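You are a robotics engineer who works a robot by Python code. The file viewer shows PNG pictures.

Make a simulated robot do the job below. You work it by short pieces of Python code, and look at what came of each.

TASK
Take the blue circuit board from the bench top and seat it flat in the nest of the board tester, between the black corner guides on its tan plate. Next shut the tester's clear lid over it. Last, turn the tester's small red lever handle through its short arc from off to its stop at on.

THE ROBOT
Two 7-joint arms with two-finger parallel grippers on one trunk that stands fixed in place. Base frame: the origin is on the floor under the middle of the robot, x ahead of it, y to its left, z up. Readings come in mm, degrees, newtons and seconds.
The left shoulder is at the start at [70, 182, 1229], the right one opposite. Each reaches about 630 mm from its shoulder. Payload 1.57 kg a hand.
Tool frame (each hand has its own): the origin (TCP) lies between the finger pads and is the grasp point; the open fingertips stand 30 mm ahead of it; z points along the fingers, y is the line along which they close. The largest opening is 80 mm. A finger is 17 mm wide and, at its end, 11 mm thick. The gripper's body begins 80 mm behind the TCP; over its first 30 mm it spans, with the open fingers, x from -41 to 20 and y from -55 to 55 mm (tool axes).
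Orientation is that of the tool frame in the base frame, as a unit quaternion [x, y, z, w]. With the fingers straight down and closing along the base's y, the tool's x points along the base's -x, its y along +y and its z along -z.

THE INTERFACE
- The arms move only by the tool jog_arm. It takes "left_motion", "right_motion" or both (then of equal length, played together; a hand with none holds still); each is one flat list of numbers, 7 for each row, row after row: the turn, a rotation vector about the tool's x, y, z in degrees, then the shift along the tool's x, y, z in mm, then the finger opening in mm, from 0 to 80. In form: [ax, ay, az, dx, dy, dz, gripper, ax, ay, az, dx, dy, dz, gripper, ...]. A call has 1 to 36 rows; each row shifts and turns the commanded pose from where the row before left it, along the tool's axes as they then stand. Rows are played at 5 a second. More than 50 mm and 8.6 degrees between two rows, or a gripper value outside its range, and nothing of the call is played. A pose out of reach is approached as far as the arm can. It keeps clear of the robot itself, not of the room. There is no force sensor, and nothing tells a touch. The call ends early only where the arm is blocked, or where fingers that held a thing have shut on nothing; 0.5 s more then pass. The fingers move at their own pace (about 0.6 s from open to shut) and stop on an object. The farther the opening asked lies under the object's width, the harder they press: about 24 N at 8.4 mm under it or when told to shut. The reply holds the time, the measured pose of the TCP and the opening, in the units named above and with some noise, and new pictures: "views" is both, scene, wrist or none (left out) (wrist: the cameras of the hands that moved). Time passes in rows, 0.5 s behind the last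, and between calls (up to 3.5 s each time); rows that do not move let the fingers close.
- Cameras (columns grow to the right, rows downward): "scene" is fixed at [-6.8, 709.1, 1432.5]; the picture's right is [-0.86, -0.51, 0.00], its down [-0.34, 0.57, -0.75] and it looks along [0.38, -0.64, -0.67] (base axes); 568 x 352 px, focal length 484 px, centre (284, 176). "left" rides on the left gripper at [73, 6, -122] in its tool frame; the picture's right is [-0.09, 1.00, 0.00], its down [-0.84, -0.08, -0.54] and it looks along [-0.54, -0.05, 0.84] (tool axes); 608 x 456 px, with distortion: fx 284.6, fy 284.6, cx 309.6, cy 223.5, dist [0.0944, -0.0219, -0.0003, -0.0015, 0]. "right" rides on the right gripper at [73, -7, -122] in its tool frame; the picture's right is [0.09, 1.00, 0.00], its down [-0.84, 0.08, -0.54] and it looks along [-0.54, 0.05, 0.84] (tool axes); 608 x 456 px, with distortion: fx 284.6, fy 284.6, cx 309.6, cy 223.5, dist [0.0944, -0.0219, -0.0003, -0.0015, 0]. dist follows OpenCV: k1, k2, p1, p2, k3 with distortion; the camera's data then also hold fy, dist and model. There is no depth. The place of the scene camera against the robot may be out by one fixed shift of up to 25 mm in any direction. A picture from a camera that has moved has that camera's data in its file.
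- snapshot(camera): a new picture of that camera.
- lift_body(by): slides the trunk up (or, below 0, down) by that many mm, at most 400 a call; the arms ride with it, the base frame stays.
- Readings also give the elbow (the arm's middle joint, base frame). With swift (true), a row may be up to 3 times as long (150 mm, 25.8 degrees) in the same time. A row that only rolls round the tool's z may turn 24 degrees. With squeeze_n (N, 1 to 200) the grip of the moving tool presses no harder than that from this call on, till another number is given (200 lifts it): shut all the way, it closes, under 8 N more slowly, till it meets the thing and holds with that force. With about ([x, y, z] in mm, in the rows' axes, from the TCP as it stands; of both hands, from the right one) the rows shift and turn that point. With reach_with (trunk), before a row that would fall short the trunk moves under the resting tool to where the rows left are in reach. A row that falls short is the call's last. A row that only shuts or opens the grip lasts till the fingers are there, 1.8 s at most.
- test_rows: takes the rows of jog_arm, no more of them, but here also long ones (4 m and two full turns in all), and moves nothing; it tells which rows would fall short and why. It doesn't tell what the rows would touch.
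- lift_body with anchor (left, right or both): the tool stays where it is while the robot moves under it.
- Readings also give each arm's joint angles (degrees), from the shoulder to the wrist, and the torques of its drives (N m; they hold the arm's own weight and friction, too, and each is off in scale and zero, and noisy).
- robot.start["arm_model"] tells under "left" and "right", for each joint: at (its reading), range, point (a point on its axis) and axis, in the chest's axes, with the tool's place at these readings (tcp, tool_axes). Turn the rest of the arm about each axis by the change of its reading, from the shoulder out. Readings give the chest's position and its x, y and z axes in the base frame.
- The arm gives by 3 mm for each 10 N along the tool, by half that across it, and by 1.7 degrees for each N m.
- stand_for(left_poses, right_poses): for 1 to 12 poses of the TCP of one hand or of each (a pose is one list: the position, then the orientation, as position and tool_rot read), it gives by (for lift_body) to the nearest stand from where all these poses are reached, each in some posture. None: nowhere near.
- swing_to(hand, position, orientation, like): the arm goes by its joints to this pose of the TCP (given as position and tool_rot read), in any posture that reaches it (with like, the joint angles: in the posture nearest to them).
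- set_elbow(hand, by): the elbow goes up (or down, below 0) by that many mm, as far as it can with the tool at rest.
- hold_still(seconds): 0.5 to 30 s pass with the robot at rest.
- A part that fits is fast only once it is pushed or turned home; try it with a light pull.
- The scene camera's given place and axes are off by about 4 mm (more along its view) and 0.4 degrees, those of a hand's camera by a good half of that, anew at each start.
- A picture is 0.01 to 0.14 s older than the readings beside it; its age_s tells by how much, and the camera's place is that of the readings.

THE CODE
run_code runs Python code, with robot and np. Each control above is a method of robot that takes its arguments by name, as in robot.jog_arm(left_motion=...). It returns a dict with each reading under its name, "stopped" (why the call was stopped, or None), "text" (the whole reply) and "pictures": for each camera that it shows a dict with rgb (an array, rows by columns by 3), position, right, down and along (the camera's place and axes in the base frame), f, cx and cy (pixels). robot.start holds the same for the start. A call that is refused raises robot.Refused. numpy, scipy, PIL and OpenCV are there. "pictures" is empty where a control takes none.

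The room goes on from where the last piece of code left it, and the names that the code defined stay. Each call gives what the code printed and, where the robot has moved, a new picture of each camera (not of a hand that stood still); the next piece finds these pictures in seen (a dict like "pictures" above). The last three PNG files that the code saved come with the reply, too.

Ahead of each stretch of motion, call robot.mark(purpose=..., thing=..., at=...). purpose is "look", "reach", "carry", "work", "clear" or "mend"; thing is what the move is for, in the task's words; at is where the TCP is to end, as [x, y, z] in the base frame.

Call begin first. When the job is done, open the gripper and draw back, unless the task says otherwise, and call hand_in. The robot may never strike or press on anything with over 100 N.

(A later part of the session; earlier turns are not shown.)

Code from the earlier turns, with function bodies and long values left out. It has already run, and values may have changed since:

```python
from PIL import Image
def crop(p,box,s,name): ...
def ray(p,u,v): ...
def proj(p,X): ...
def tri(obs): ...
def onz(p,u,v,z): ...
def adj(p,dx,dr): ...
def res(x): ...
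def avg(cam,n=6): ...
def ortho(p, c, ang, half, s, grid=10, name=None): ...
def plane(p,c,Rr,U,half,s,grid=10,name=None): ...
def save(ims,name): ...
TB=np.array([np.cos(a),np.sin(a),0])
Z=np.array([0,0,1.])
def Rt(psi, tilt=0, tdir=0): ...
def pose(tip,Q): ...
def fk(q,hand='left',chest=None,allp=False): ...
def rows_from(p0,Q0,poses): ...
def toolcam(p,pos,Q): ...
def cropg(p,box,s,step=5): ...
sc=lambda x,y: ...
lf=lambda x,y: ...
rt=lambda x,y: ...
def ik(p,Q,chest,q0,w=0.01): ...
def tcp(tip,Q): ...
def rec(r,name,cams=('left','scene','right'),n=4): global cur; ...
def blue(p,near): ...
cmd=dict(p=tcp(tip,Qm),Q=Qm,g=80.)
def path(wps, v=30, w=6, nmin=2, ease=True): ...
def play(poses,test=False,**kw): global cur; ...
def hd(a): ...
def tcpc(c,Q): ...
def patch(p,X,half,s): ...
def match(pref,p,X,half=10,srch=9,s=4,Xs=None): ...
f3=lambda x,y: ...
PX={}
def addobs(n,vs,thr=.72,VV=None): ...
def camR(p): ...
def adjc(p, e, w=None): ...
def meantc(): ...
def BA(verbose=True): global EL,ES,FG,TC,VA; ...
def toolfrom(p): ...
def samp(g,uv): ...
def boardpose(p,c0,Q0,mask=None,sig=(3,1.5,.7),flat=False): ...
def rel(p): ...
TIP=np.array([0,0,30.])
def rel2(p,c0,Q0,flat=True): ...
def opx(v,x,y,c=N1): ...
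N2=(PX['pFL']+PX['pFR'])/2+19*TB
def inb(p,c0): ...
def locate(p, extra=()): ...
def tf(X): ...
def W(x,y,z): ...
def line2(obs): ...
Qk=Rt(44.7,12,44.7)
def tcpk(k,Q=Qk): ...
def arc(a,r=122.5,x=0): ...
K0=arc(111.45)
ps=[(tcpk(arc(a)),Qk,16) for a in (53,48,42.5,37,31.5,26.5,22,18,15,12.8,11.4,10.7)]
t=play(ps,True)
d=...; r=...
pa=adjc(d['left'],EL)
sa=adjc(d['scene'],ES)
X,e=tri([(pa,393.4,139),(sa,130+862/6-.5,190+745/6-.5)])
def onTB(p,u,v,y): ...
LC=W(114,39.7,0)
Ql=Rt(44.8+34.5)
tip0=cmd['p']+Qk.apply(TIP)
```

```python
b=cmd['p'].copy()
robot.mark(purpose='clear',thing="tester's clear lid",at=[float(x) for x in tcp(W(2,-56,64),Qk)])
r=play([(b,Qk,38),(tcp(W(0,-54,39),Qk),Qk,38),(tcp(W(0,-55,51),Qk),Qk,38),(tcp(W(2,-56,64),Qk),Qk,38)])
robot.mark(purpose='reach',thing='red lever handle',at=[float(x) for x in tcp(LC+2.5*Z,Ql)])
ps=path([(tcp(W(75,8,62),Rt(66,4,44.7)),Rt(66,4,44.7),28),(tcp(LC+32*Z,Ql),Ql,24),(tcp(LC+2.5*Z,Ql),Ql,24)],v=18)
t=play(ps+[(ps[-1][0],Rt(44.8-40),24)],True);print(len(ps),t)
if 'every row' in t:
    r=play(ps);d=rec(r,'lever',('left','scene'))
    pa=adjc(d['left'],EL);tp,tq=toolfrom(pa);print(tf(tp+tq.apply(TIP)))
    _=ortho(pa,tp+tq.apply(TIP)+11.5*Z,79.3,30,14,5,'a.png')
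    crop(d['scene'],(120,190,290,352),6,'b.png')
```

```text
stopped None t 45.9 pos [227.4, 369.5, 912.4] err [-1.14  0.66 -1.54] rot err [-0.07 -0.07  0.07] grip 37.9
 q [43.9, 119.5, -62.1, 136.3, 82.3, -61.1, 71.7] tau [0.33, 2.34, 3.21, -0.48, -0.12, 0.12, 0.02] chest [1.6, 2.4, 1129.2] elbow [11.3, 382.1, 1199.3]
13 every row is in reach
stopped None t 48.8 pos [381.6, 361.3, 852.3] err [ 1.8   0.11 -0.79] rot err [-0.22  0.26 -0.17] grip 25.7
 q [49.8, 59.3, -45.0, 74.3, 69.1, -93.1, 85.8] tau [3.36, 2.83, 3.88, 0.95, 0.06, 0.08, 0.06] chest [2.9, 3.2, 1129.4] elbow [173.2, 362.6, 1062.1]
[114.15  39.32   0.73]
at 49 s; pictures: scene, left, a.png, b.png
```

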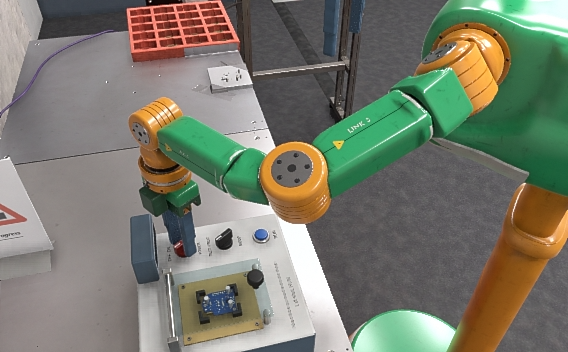

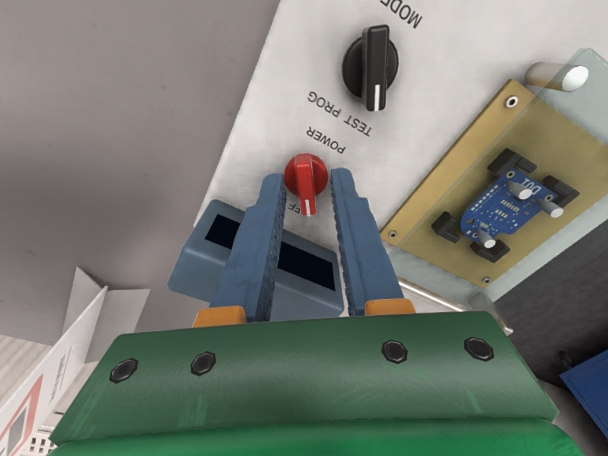

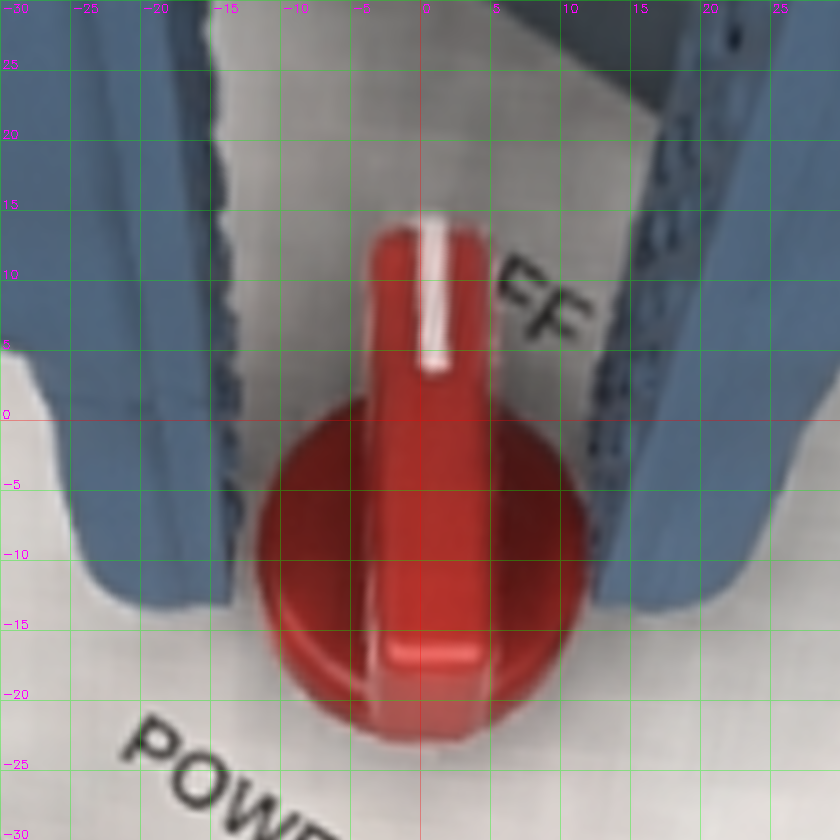

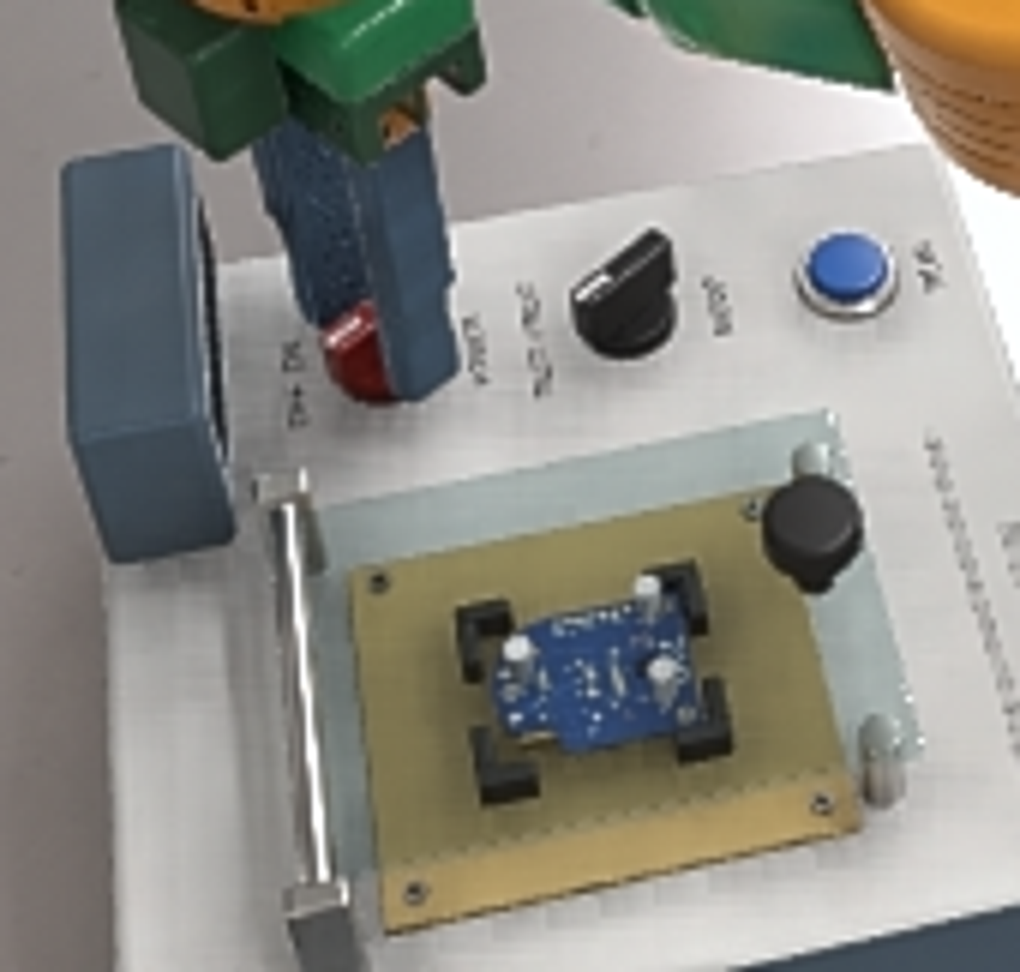

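```python
b=cmd['p']+.6*hd(-10.7)-1.0*hd(79.3)+.7*Z
robot.mark(purpose='work',thing='red lever handle',at=[float(x) for x in b])
ps=[(b,Ql,14),(b,Ql,0)]+[(b,Rt(79.3-a),0) for a in (4,11,19,28,37,46,54,61,66,69.5,72)]
r=play(ps,squeeze_n=16);d=rec(r,'on',('left','scene'))
pa=adjc(d['left'],EL);tp,tq=toolfrom(pa);print(tf(tp+tq.apply(TIP)))
_=ortho(pa,LC+14*Z,44.8,35,12,5,'a.png')
crop(d['scene'],(120,190,290,352),6,'b.png')
```

```text
stopped None t 52.3 pos [381.7, 360.2, 853.2] err [ 1.49  0.1  -0.59] rot err [0.   0.   0.38] grip 9.7
 q [53.3, 61.3, -51.4, 75.3, 72.3, -90.6, 15.8] tau [3.07, 2.91, 2.93, 1.02, 0.25, -0.82, -0.26] chest [4.1, 3.2, 1129.4] elbow [175.5, 360.2, 1068.6]
[114.96  40.41   2.29]
at 52 s; pictures: scene, left, a.png, b.png
```

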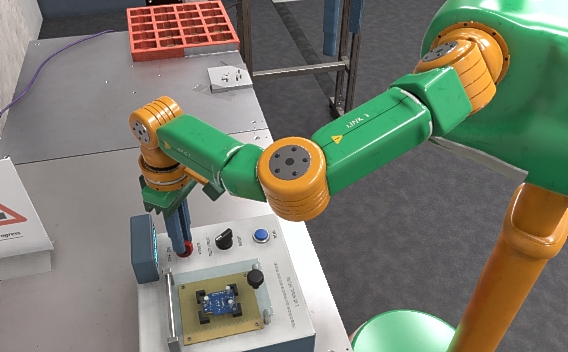

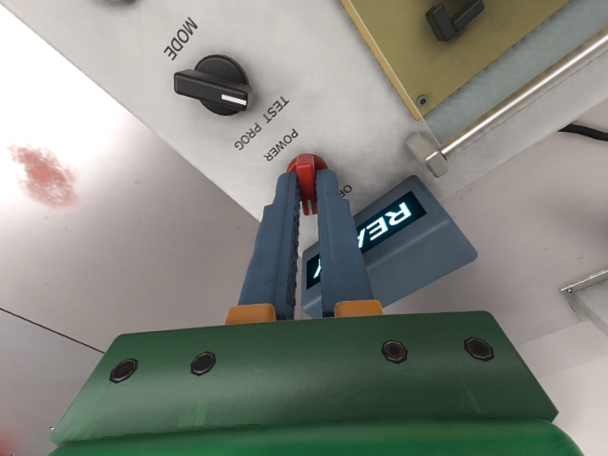

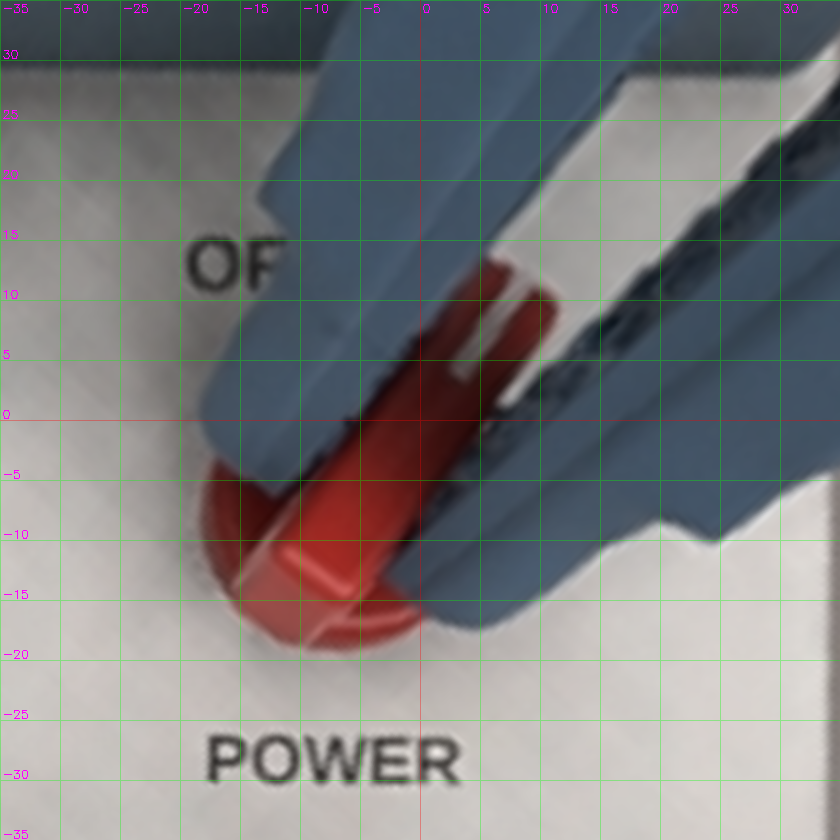

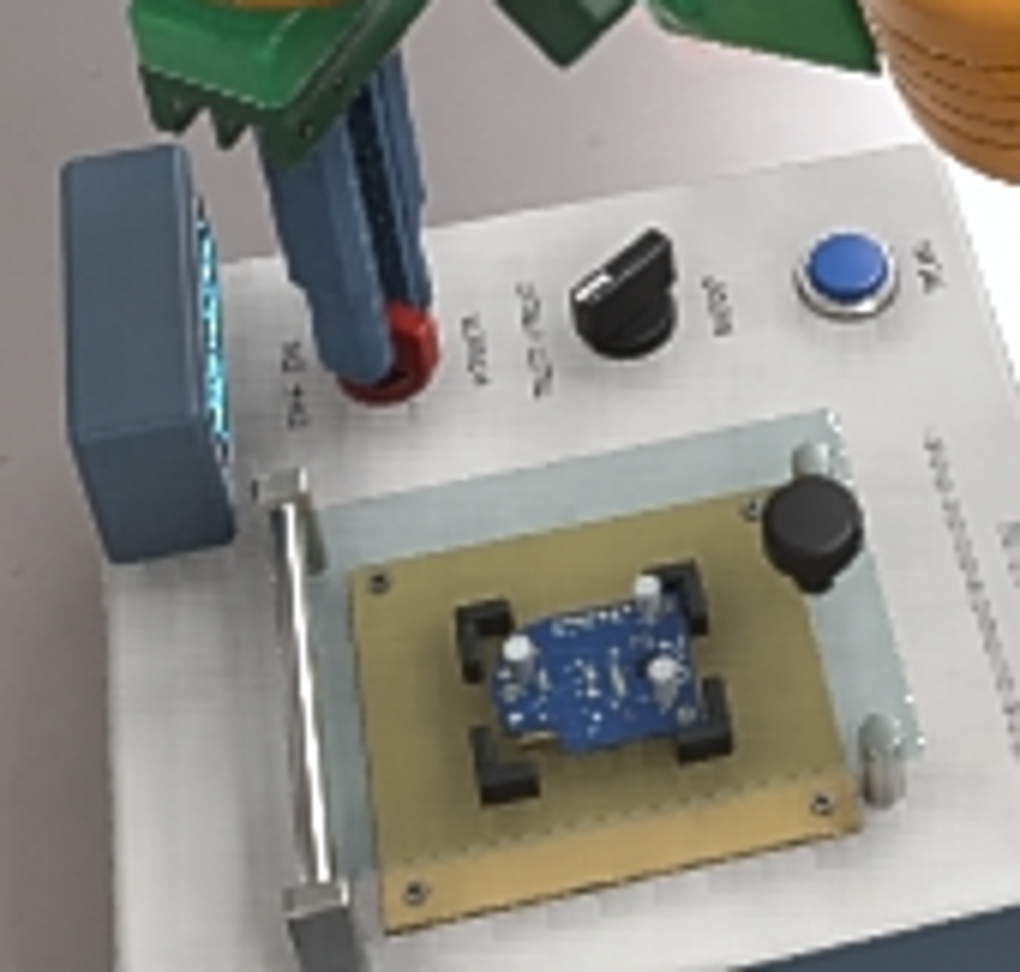

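```python
b=cmd['p'].copy();Qe=cmd['Q']
endp=tcp(W(100,-5,135),Qe)
robot.mark(purpose='clear',thing='red lever handle',at=[float(x) for x in endp])
ps=[(b,Qe,26),(b+6*Z,Qe,26),(b+20*Z,Qe,26),(b+42*Z,Qe,30),(tcp(W(111,31,72),Qe),Qe,45),(tcp(W(106,17,100),Qe),Qe,62),(tcp(W(102,3,123),Qe),Qe,80),(endp,Qe,80)]
r=play(ps);d=rec(r,'end',('left','scene'))
pa=adjc(d['left'],EL);sa=adjc(d['scene'],ES)
save([ortho(pa,LC+14*Z,44.8,35,9,5),ortho(sa,N2+1.6*Z,44.8,35,9,5)],'a.png')
crop(d['scene'],(120,190,290,352),6,'b.png')
crop(d['left'],(200,0,608,300),3,'c.png')
```

```text
stopped None t 54.6 pos [337.9, 341.5, 985.4] err [-0.32  1.87 -0.19] rot err [-0.11 -0.01 -0.08] grip 80.1
 q [72.2, 71.9, -49.8, 95.5, 86.4, -113.5, 28.1] tau [3.46, 0.82, 3.6, 0.15, 0.02, -0.07, 0.0] chest [2.3, 2.6, 1130.0] elbow [154.5, 384.2, 1115.7]
at 55 s; pictures: scene, left, a.png, b.png, c.png
```

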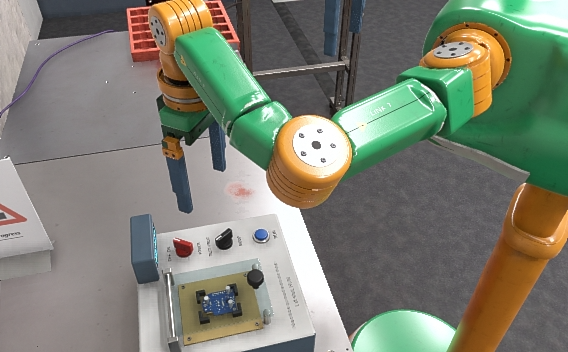

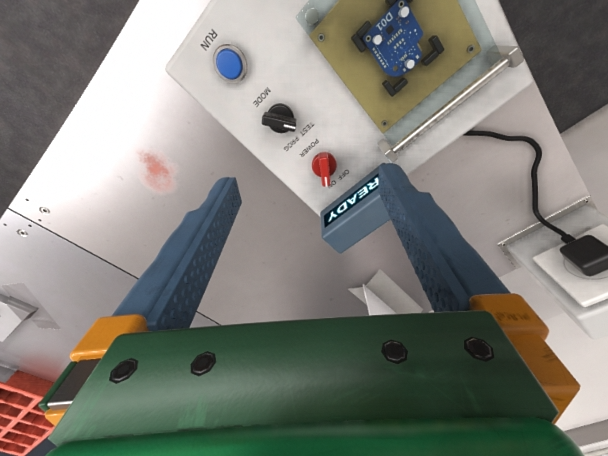

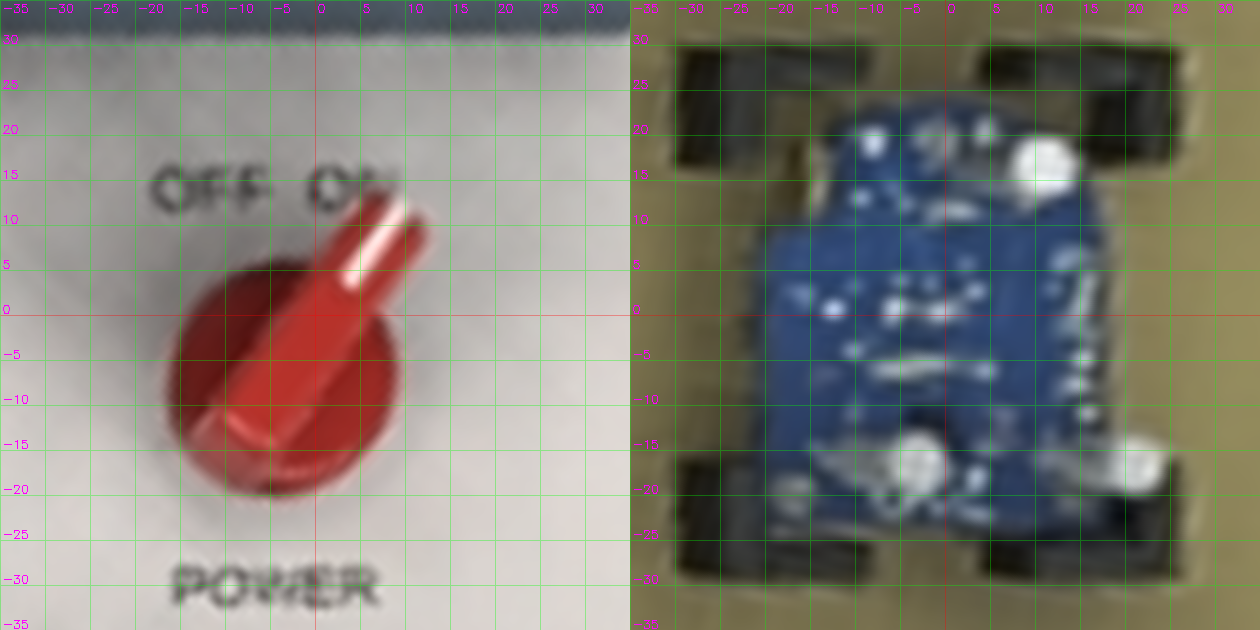

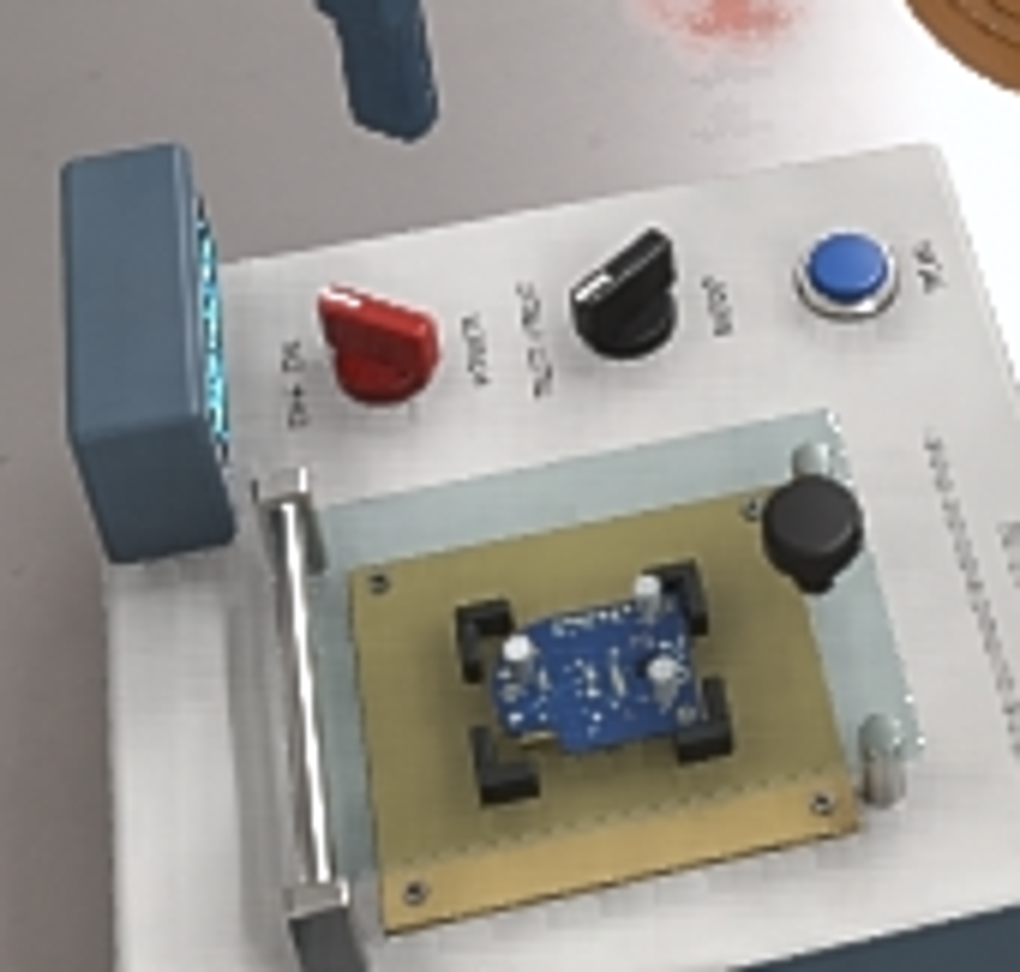

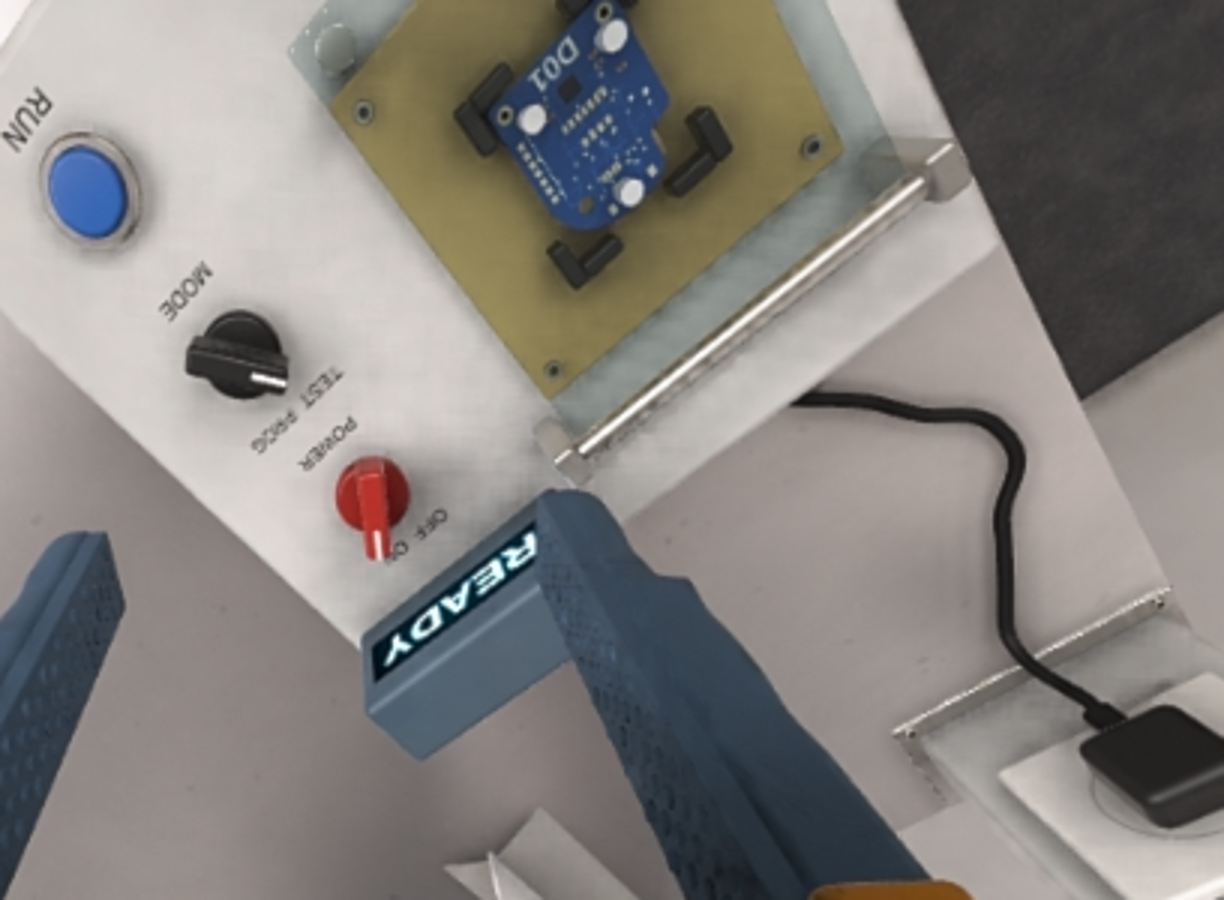

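```python
for n in('sA','sC','sD','mode','runt'):
    uv,c=match(VA['S0'],sa,PX[n],7,srch=5);print(n,None if uv is None else uv-proj(sa,PX[n])[0],round(c,2))
L=lambda x,y:(pa,200+x/3-.5,y/3-.5);Sx=lambda x,y:(sa,120+x/6-.5,190+y/6-.5)
for n,o in dict(pin_back=[L(629,192),Sx(517,651)],pin_fr=[L(531,118),Sx(647,589)],pin_fl=[L(611,35),Sx(664,669)],corner=[L(288,52),Sx(829,408)],screwD=[L(554,371),Sx(378,582)]).items():
    X,e=tri(o);print(n,tf(X),e)
```

```text
sA None 0
sC [0.02 0.02] 0.99
sD [0.08 0.01] 0.98
mode [ 0.01 -0.  ] 1.0
runt [0.01 0.  ] 1.0
pin_back [ 2.27 16.1  12.99] [[0.2, 0.5], [0.3, 0.0]]
pin_fr [ 12.18 -16.27  13.13] [[0.1, 0.3], [0.1, 0.0]]
pin_fl [-11.57 -16.54  14.17] [[0.1, 0.3], [0.1, 0.0]]
corner [ 49.51 -69.04  20.71] [[0.2, 0.4], [0.2, -0.0]]
screwD [43.   47.48 -5.15] [[0.1, 0.2], [0.1, 0.0]]
at 55 s; pictures: none, as the robot has not moved
```

Request:
hand_in()

```text
Handed in.
```

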